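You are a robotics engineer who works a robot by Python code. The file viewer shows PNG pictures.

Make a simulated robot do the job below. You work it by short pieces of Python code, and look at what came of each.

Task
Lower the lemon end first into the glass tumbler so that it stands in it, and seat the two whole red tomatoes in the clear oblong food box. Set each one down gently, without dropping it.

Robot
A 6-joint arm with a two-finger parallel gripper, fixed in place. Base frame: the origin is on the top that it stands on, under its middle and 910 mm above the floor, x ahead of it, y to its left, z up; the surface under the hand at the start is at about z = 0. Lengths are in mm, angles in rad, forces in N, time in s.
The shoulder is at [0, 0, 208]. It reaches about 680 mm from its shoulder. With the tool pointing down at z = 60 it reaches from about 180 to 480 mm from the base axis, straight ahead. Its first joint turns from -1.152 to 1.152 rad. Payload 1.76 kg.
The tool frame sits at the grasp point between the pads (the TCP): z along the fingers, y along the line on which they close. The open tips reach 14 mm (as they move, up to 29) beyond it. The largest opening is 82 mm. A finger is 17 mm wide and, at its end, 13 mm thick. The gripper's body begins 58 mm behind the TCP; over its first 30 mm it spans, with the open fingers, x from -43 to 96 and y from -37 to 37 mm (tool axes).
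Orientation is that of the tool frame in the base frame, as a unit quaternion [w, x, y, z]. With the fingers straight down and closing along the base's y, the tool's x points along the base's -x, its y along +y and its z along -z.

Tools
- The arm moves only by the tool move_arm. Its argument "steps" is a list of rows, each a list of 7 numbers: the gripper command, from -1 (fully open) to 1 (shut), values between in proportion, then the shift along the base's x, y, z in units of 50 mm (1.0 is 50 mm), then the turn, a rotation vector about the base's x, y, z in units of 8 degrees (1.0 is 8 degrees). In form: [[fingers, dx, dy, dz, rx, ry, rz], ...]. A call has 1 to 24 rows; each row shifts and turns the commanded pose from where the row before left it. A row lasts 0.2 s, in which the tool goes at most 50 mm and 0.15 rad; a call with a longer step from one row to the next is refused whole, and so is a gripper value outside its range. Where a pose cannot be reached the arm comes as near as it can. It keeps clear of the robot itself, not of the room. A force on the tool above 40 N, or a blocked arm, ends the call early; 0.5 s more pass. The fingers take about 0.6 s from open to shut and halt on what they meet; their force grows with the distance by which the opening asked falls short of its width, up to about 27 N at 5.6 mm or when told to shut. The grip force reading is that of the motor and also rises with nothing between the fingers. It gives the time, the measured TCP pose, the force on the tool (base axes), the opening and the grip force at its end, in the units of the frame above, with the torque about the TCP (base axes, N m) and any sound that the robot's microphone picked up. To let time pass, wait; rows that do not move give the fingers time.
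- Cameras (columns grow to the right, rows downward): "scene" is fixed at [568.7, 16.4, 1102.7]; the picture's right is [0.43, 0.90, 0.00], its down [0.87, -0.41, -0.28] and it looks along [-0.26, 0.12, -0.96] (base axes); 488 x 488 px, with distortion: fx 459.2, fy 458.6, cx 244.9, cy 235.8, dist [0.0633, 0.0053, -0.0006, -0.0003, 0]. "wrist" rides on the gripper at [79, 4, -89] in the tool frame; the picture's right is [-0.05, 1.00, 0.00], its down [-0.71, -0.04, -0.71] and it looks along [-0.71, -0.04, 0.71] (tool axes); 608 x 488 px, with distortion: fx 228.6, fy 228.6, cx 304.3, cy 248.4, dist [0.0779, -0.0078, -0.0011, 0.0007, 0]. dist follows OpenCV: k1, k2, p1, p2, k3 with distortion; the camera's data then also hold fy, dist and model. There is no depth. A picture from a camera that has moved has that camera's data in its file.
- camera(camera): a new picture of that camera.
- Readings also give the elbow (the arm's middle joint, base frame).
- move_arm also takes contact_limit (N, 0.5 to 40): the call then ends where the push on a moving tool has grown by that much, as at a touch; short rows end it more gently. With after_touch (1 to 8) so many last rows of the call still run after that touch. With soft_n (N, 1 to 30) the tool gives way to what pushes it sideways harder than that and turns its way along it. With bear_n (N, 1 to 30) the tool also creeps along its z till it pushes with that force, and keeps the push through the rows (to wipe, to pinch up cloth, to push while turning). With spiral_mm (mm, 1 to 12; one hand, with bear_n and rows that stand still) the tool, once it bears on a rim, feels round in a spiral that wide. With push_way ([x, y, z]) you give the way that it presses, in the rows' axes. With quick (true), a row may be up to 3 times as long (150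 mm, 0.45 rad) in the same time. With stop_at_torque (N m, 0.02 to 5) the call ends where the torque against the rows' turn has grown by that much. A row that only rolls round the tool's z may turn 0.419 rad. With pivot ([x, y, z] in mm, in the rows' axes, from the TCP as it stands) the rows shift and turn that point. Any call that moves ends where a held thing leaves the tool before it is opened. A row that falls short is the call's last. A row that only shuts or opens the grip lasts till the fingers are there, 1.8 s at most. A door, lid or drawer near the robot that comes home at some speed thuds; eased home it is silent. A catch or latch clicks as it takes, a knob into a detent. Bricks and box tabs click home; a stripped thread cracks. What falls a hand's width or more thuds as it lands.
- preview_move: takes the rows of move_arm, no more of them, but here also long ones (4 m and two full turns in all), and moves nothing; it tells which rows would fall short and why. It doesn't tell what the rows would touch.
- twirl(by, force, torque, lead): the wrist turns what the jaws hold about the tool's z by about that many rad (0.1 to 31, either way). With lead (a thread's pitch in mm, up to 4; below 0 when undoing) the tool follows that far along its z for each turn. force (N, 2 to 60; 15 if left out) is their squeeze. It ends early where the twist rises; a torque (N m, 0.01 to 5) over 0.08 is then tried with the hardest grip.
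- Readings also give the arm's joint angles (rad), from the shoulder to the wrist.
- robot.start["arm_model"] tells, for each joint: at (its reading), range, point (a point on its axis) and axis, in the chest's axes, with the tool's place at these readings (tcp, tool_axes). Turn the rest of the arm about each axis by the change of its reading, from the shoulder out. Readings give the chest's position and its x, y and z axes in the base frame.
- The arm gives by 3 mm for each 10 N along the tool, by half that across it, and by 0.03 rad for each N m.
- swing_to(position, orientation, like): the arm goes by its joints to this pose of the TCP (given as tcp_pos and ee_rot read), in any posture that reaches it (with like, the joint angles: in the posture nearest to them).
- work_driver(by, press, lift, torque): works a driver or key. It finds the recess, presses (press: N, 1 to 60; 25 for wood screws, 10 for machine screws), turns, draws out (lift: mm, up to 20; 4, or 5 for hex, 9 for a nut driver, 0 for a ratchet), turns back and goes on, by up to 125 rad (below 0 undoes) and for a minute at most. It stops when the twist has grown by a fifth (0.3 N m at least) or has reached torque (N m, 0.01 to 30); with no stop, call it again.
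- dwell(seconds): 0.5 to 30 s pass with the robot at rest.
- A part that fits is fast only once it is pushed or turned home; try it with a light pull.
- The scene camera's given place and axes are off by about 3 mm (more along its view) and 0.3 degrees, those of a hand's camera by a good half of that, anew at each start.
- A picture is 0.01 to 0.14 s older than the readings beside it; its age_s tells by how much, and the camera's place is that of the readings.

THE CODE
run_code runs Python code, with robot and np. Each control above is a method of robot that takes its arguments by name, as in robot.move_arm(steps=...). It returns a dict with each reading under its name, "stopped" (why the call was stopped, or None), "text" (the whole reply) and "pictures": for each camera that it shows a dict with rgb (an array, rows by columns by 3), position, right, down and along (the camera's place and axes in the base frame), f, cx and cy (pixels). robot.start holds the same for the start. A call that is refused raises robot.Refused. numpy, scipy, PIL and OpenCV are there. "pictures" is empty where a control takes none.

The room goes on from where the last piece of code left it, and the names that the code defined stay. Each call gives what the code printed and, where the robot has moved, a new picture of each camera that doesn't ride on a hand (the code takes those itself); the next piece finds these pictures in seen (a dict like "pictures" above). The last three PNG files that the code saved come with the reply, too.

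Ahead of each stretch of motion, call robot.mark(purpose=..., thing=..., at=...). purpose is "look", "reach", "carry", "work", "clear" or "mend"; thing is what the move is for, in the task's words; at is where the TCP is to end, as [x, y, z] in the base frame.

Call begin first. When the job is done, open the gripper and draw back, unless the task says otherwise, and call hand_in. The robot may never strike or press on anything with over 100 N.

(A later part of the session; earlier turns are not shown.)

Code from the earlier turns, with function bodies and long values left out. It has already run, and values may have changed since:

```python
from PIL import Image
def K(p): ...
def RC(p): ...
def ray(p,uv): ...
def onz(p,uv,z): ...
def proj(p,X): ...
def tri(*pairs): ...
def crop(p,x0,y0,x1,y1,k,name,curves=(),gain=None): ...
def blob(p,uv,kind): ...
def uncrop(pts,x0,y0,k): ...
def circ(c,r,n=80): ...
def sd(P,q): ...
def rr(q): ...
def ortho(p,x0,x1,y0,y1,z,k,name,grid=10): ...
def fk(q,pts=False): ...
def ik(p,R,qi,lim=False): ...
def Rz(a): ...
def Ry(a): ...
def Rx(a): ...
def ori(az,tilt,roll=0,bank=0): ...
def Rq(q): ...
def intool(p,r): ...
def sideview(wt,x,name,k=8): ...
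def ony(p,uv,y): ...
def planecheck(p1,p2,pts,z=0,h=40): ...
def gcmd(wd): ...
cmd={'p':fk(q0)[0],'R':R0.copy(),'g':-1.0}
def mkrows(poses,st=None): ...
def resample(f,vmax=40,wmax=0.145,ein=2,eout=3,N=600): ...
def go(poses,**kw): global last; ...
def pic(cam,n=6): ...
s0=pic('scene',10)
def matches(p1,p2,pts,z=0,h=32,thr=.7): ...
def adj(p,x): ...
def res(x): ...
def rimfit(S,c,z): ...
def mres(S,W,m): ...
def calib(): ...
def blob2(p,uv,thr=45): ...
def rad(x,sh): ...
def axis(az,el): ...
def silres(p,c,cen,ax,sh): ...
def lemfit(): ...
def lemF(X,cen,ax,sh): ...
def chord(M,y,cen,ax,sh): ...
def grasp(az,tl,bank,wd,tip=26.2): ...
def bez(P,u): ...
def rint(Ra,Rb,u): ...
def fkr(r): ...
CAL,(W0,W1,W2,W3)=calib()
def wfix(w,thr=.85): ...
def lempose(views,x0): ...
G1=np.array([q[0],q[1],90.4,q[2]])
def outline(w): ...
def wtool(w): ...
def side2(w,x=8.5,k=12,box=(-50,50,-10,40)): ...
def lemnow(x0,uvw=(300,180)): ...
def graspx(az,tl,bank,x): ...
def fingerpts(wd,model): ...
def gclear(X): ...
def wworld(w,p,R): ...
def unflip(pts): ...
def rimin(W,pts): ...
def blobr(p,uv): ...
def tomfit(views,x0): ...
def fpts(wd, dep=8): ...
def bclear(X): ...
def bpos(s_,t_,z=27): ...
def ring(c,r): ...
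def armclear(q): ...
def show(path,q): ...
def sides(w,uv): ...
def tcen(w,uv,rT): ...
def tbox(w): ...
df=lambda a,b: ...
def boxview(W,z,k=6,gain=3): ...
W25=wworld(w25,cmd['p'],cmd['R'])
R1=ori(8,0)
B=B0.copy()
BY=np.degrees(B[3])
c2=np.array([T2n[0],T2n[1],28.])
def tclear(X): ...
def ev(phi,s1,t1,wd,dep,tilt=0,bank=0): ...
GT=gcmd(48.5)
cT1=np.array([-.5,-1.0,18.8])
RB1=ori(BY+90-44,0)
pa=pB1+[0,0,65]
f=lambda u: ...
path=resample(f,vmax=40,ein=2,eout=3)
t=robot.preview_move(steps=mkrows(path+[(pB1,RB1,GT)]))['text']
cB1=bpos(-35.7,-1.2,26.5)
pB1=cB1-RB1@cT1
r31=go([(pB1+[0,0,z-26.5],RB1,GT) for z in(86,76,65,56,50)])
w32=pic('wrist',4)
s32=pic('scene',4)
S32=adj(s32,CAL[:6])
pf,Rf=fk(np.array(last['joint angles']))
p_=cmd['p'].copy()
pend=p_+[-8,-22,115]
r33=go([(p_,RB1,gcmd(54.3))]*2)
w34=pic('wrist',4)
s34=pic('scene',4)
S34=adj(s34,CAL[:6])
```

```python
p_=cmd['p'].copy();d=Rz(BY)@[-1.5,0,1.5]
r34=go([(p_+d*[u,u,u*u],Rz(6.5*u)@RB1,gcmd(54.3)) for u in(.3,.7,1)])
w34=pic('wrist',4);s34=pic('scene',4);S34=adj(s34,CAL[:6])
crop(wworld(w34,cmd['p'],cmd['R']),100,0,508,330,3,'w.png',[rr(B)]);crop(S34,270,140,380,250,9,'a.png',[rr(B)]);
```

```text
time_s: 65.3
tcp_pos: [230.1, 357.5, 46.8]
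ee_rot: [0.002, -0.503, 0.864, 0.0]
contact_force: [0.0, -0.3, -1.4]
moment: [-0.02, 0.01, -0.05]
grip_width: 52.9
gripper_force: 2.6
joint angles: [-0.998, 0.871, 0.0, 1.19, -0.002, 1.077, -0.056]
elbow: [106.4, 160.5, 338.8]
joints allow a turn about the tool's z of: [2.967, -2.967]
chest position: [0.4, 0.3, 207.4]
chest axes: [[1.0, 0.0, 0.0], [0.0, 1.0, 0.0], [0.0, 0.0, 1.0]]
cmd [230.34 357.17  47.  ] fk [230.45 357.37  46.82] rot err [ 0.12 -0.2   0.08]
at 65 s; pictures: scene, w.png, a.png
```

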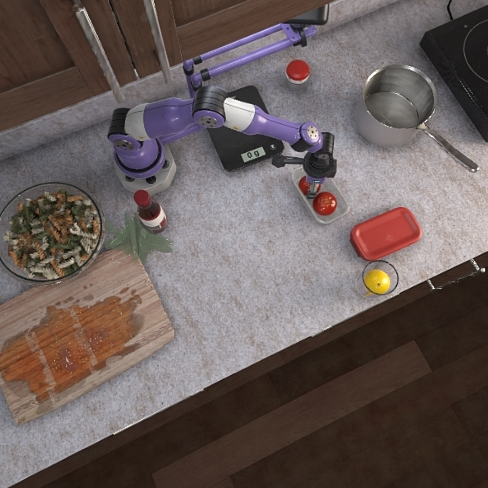

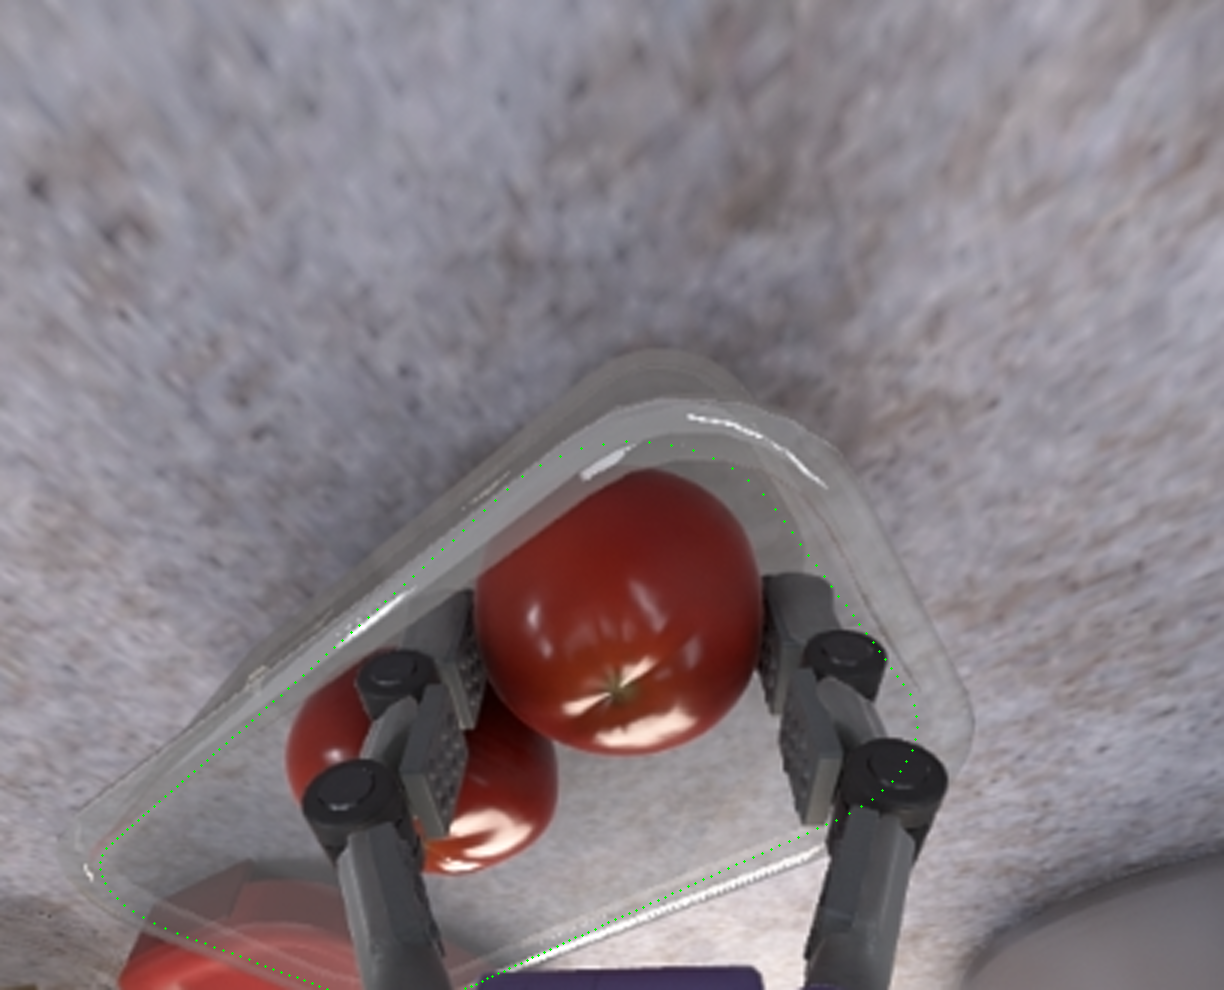

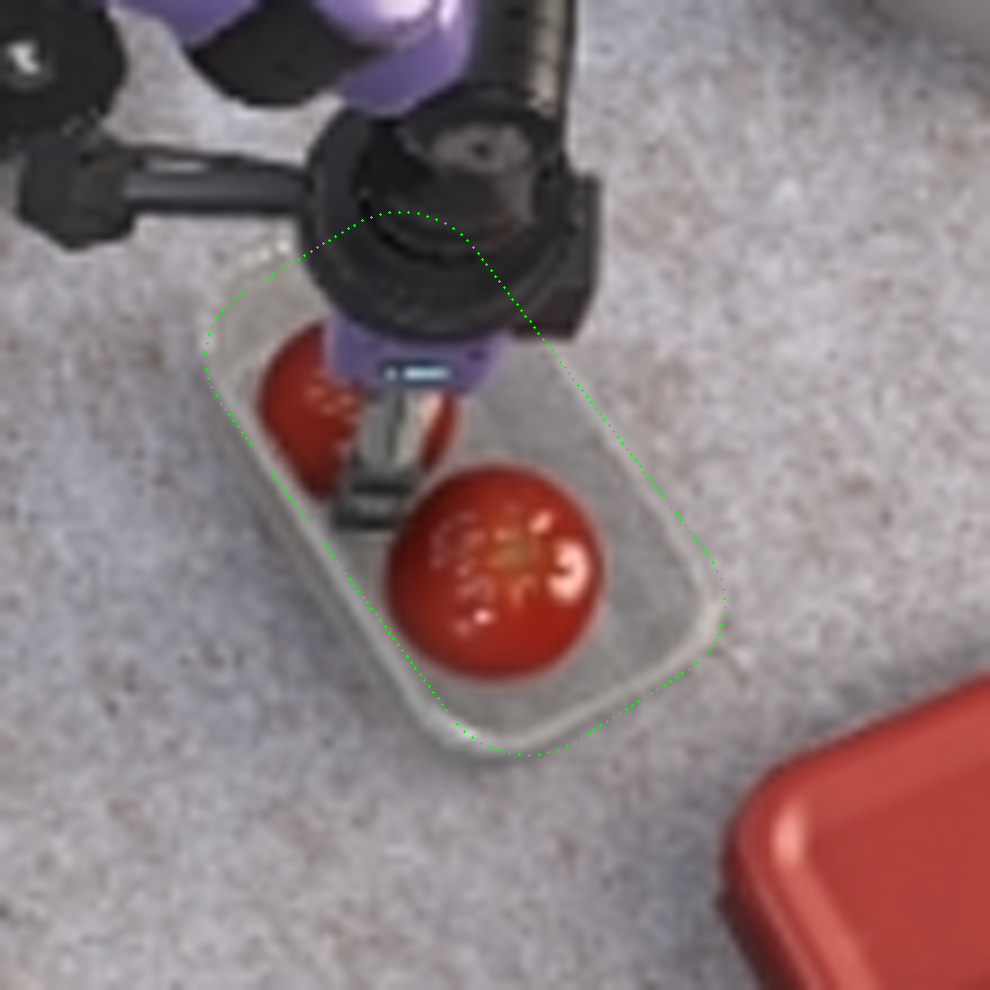

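```python
p_=cmd['p']+[0,0,-1.5];R_=cmd['R'].copy()
r35=go([(p_,R_,gcmd(54.3)),(p_,R_,gcmd(57.8)),(p_,R_,gcmd(57.8))])
if r35['grip_width']>55.5 and r35['gripper_force']<1:
    r36=go([(p_+[0,0,z],R_,gcmd(57.8)) for z in(3,9,17,26)])
w36=pic('wrist',4);s36=pic('scene',4);S36=adj(s36,CAL[:6])
crop(wworld(w36,cmd['p'],cmd['R']),100,0,508,330,3,'w.png',[rr(B)]);crop(S36,270,140,380,250,9,'a.png',[rr(B)]);
```

```text
time_s: 66.4
tcp_pos: [231.6, 357.3, 47.0]
ee_rot: [0.002, -0.504, 0.864, 0.0]
contact_force: [0.2, 0.3, 0.7]
mean force: [0.73, -0.21, 0.26]
moment: [-0.01, -0.05, -0.03]
grip_width: 57.5
gripper_force: 0.0
joint angles: [-0.998, 0.871, 0.0, 1.192, 0.0, 1.075, -0.058]
elbow: [104.4, 161.8, 334.8]
joints allow a turn about the tool's z of: [2.967, -2.967]
chest position: [0.4, 0.3, 207.4]
chest axes: [[1.0, 0.0, 0.0], [0.0, 1.0, 0.0], [0.0, 0.0, 1.0]]
cmd [230.34 357.17  45.5 ] fk [230.58 357.05  46.35] rot err [ 0.12 -0.2   0.17]
time_s: 67.6
tcp_pos: [230.1, 357.8, 71.8]
ee_rot: [0.003, -0.503, 0.864, 0.001]
contact_force: [-0.2, 0.1, 0.2]
moment: [-0.02, -0.03, -0.04]
grip_width: 57.9
gripper_force: 0.0
joint angles: [-0.998, 0.824, 0.0, 1.168, 0.0, 1.145, -0.058]
elbow: [100.9, 158.4, 346.1]
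joints allow a turn about the tool's z of: [2.967, -2.967]
chest position: [0.4, 0.3, 207.4]
chest axes: [[1.0, 0.0, 0.0], [0.0, 1.0, 0.0], [0.0, 0.0, 1.0]]
cmd [230.34 357.17  71.5 ] fk [230.66 357.16  71.92] rot err [ 0.27 -0.24  0.08]
at 68 s; pictures: scene, w.png, a.png
```

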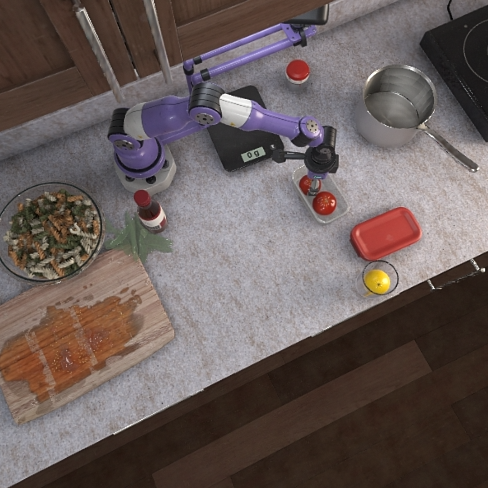

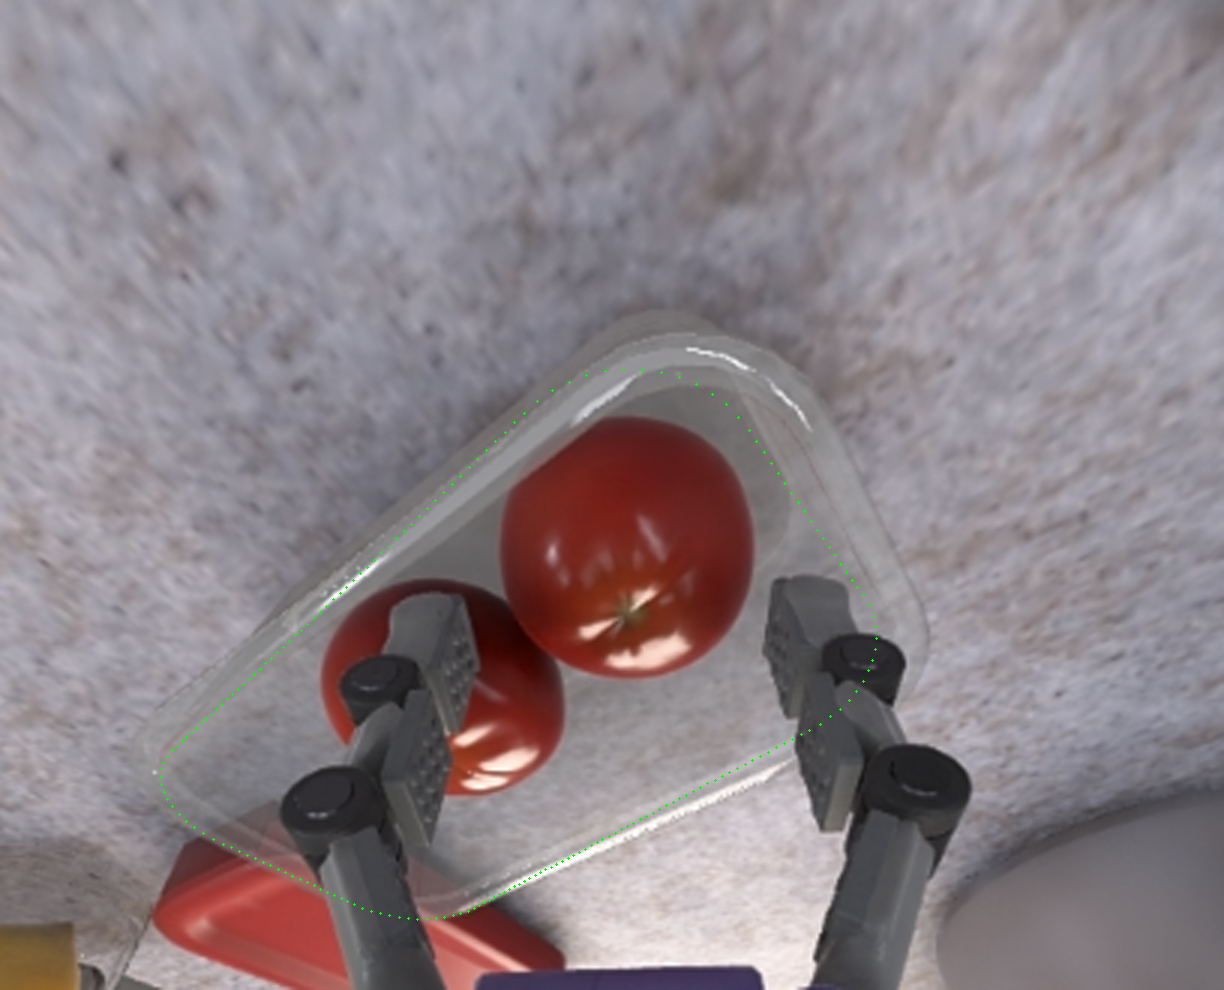

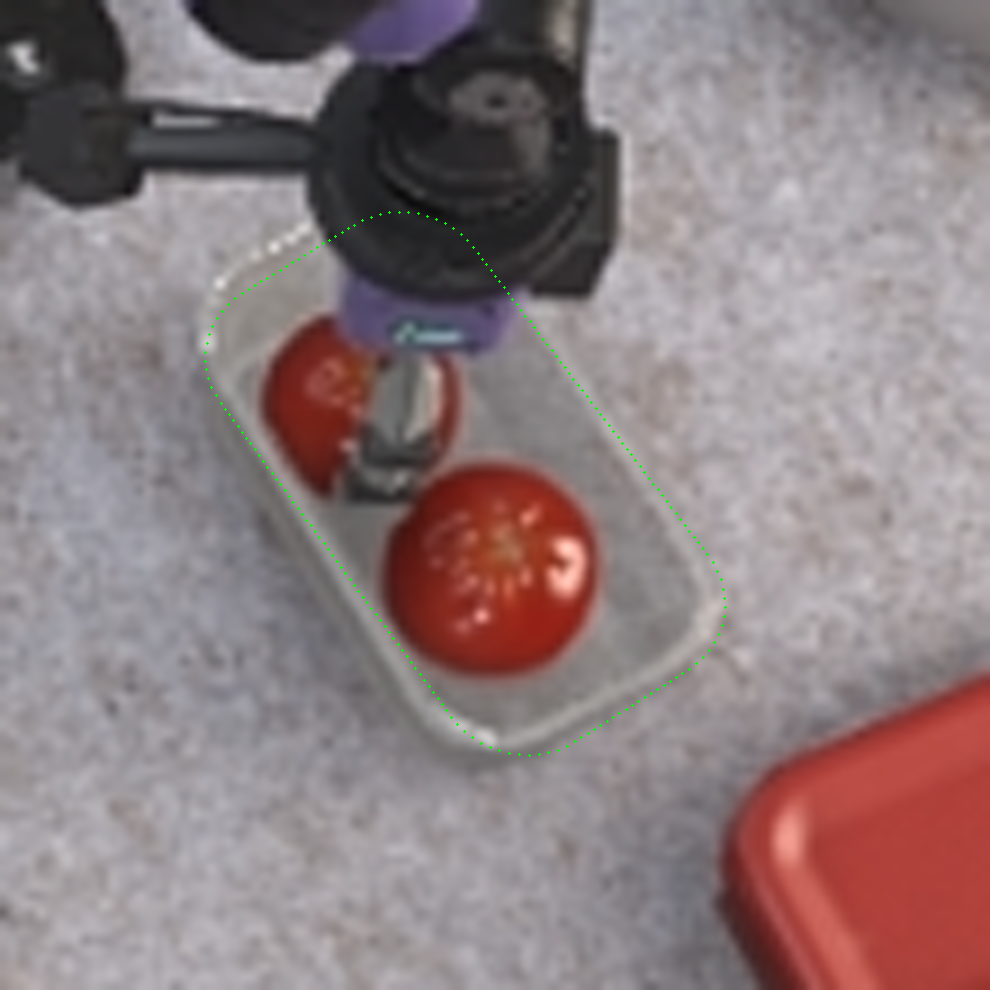

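```python
p_=cmd['p'].copy();R_=cmd['R'].copy();pend=np.array([215,295,185.])
def f(u):
    p=bez([p_,p_+[0,0,80],pend],u);return p,R_,(-1.0 if p[2]>115 else gcmd(57.8))
path=resample(f,vmax=30,ein=2,eout=2)
t=robot.preview_move(steps=mkrows(path))['text'];print(t)
if t.startswith('every'):
    robot.mark(purpose='clear',thing='red tomato',at=pend.tolist())
    r37=go(path)
s37=pic('scene',8);w37=pic('wrist',6);S37=adj(s37,CAL[:6]);W37=wworld(w37,cmd['p'],cmd['R'])
print('glass',rimfit(S37,G1,90.4)[0],G1)
Lf=lempose([(S37,blob2(S37,(377,282))[::5],1),(W25,blob2(W25,(97,255))[::5],.5)],[512,371,54,100,-72])
print('point',Lf[:3]+46.3*axis(*Lf[3:5]))
Image.fromarray(s37['rgb']).resize((1220,1220),Image.LANCZOS).save('a.png')
Image.fromarray((np.abs(s37['rgb'].astype(float)-s0['rgb']).clip(0,60)*4).astype(np.uint8)).resize((976,976)).save('b.png')
Image.fromarray(w37['rgb'][::-1,::-1]).resize((1216,976),Image.LANCZOS).save('w.png')
```

```text
every row is in reach
time_s: 69.3
tcp_pos: [214.2, 293.7, 185.9]
ee_rot: [0.002, -0.504, 0.864, 0.0]
contact_force: [0.7, -0.7, -0.5]
moment: [-0.01, -0.02, 0.03]
grip_width: 82.1
gripper_force: 0.0
joint angles: [-0.941, 0.408, 0.0, 1.379, -0.003, 1.351, -0.112]
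elbow: [64.5, 92.5, 410.1]
joints allow a turn about the tool's z of: [3.142, -2.793]
chest position: [0.4, 0.3, 207.4]
chest axes: [[1.0, 0.0, 0.0], [0.0, 1.0, 0.0], [0.0, 0.0, 1.0]]
cmd [215. 295. 185.] fk [214.59 294.53 185.35] rot err [ 0.12 -0.2   0.17]
glass [512.42 375.92  38.56] [512.51 376.07  90.4   38.6 ]
[516.66 375.07  55.74 109.1  -70.41] 2.105176821029265
point [511.58 389.74  12.12]
at 69 s; pictures: scene, a.png, b.png, w.png
```

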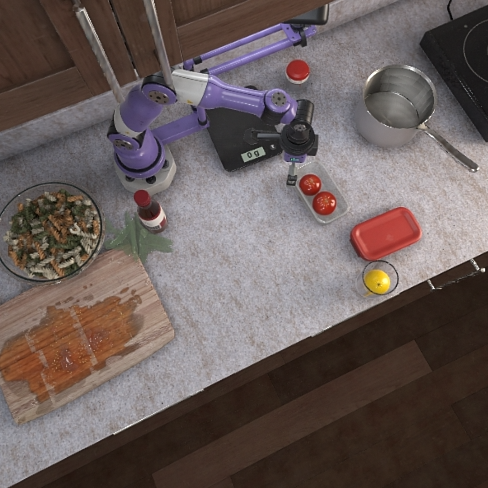

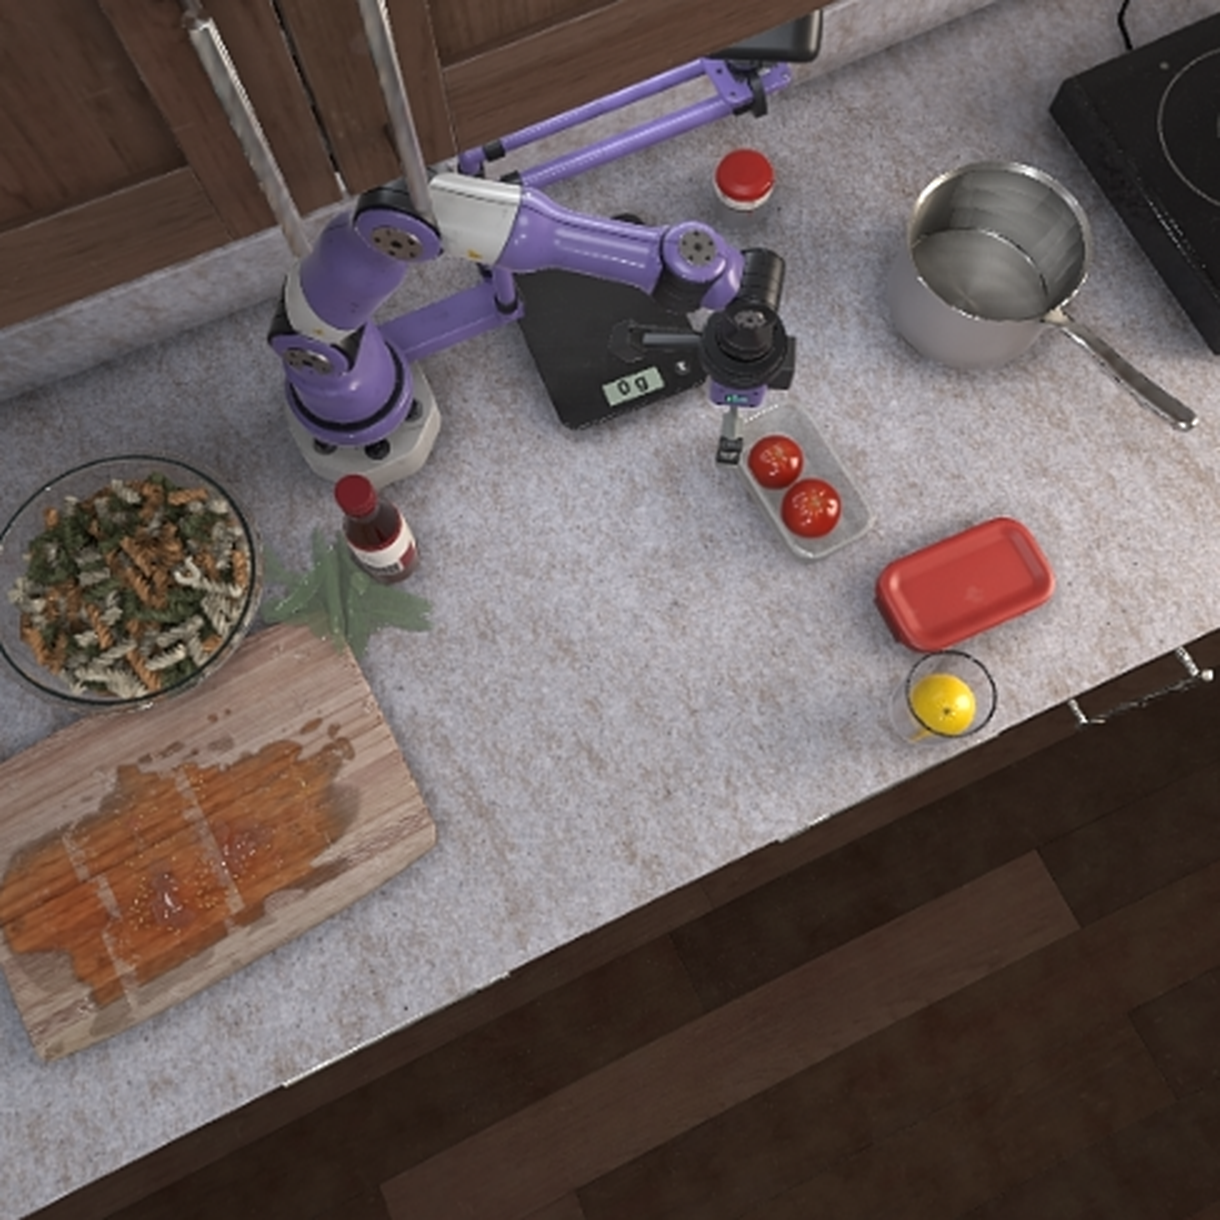

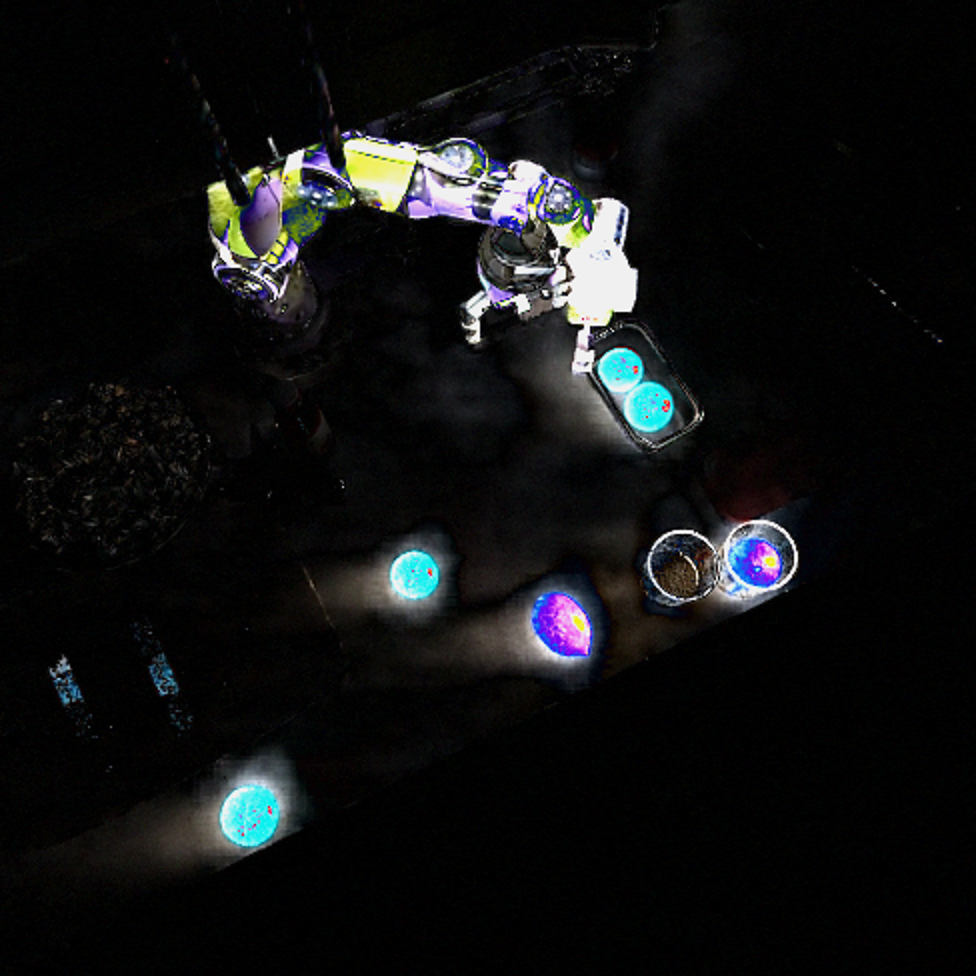

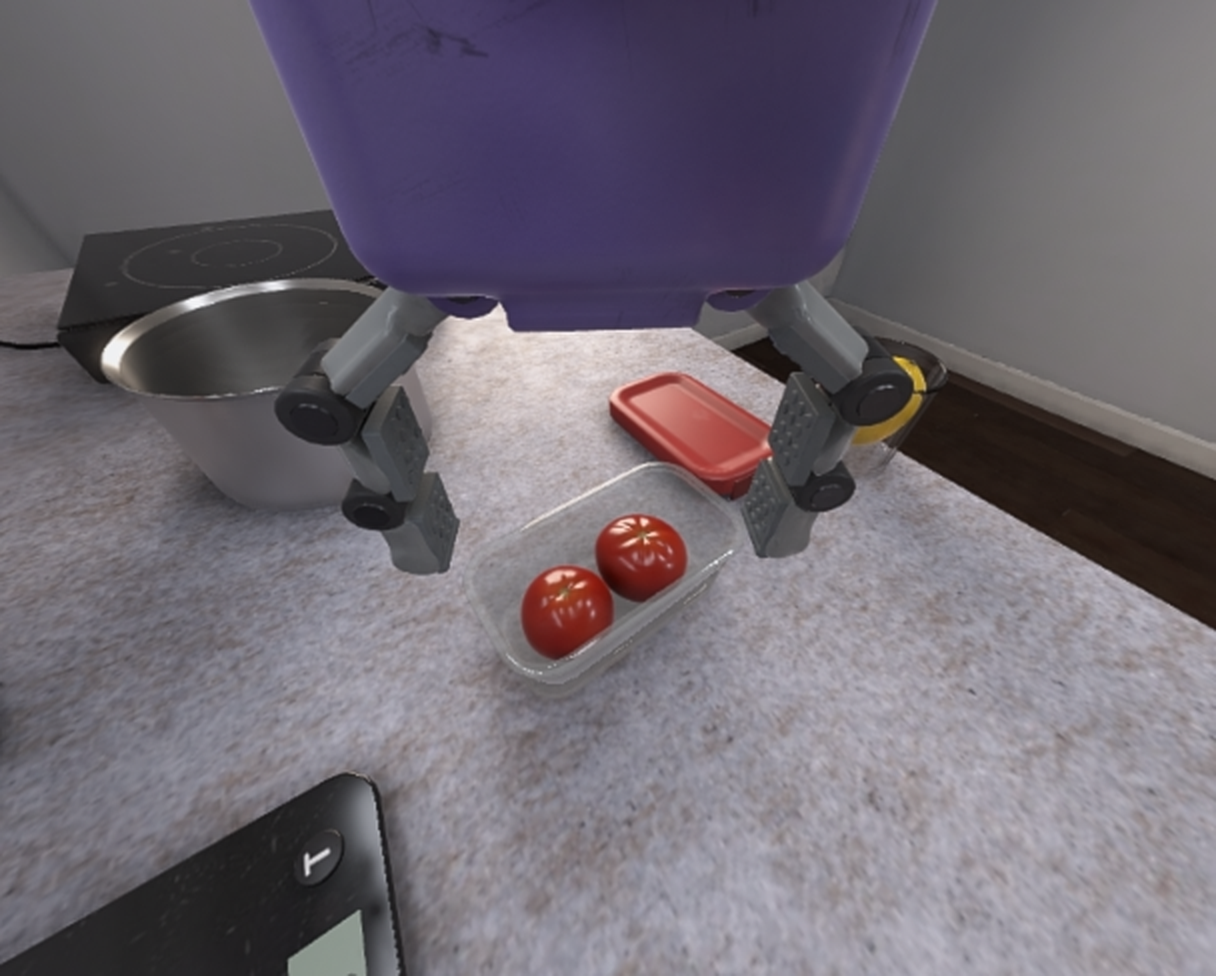

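Request:
hand_in()

```text
Handed in.
```

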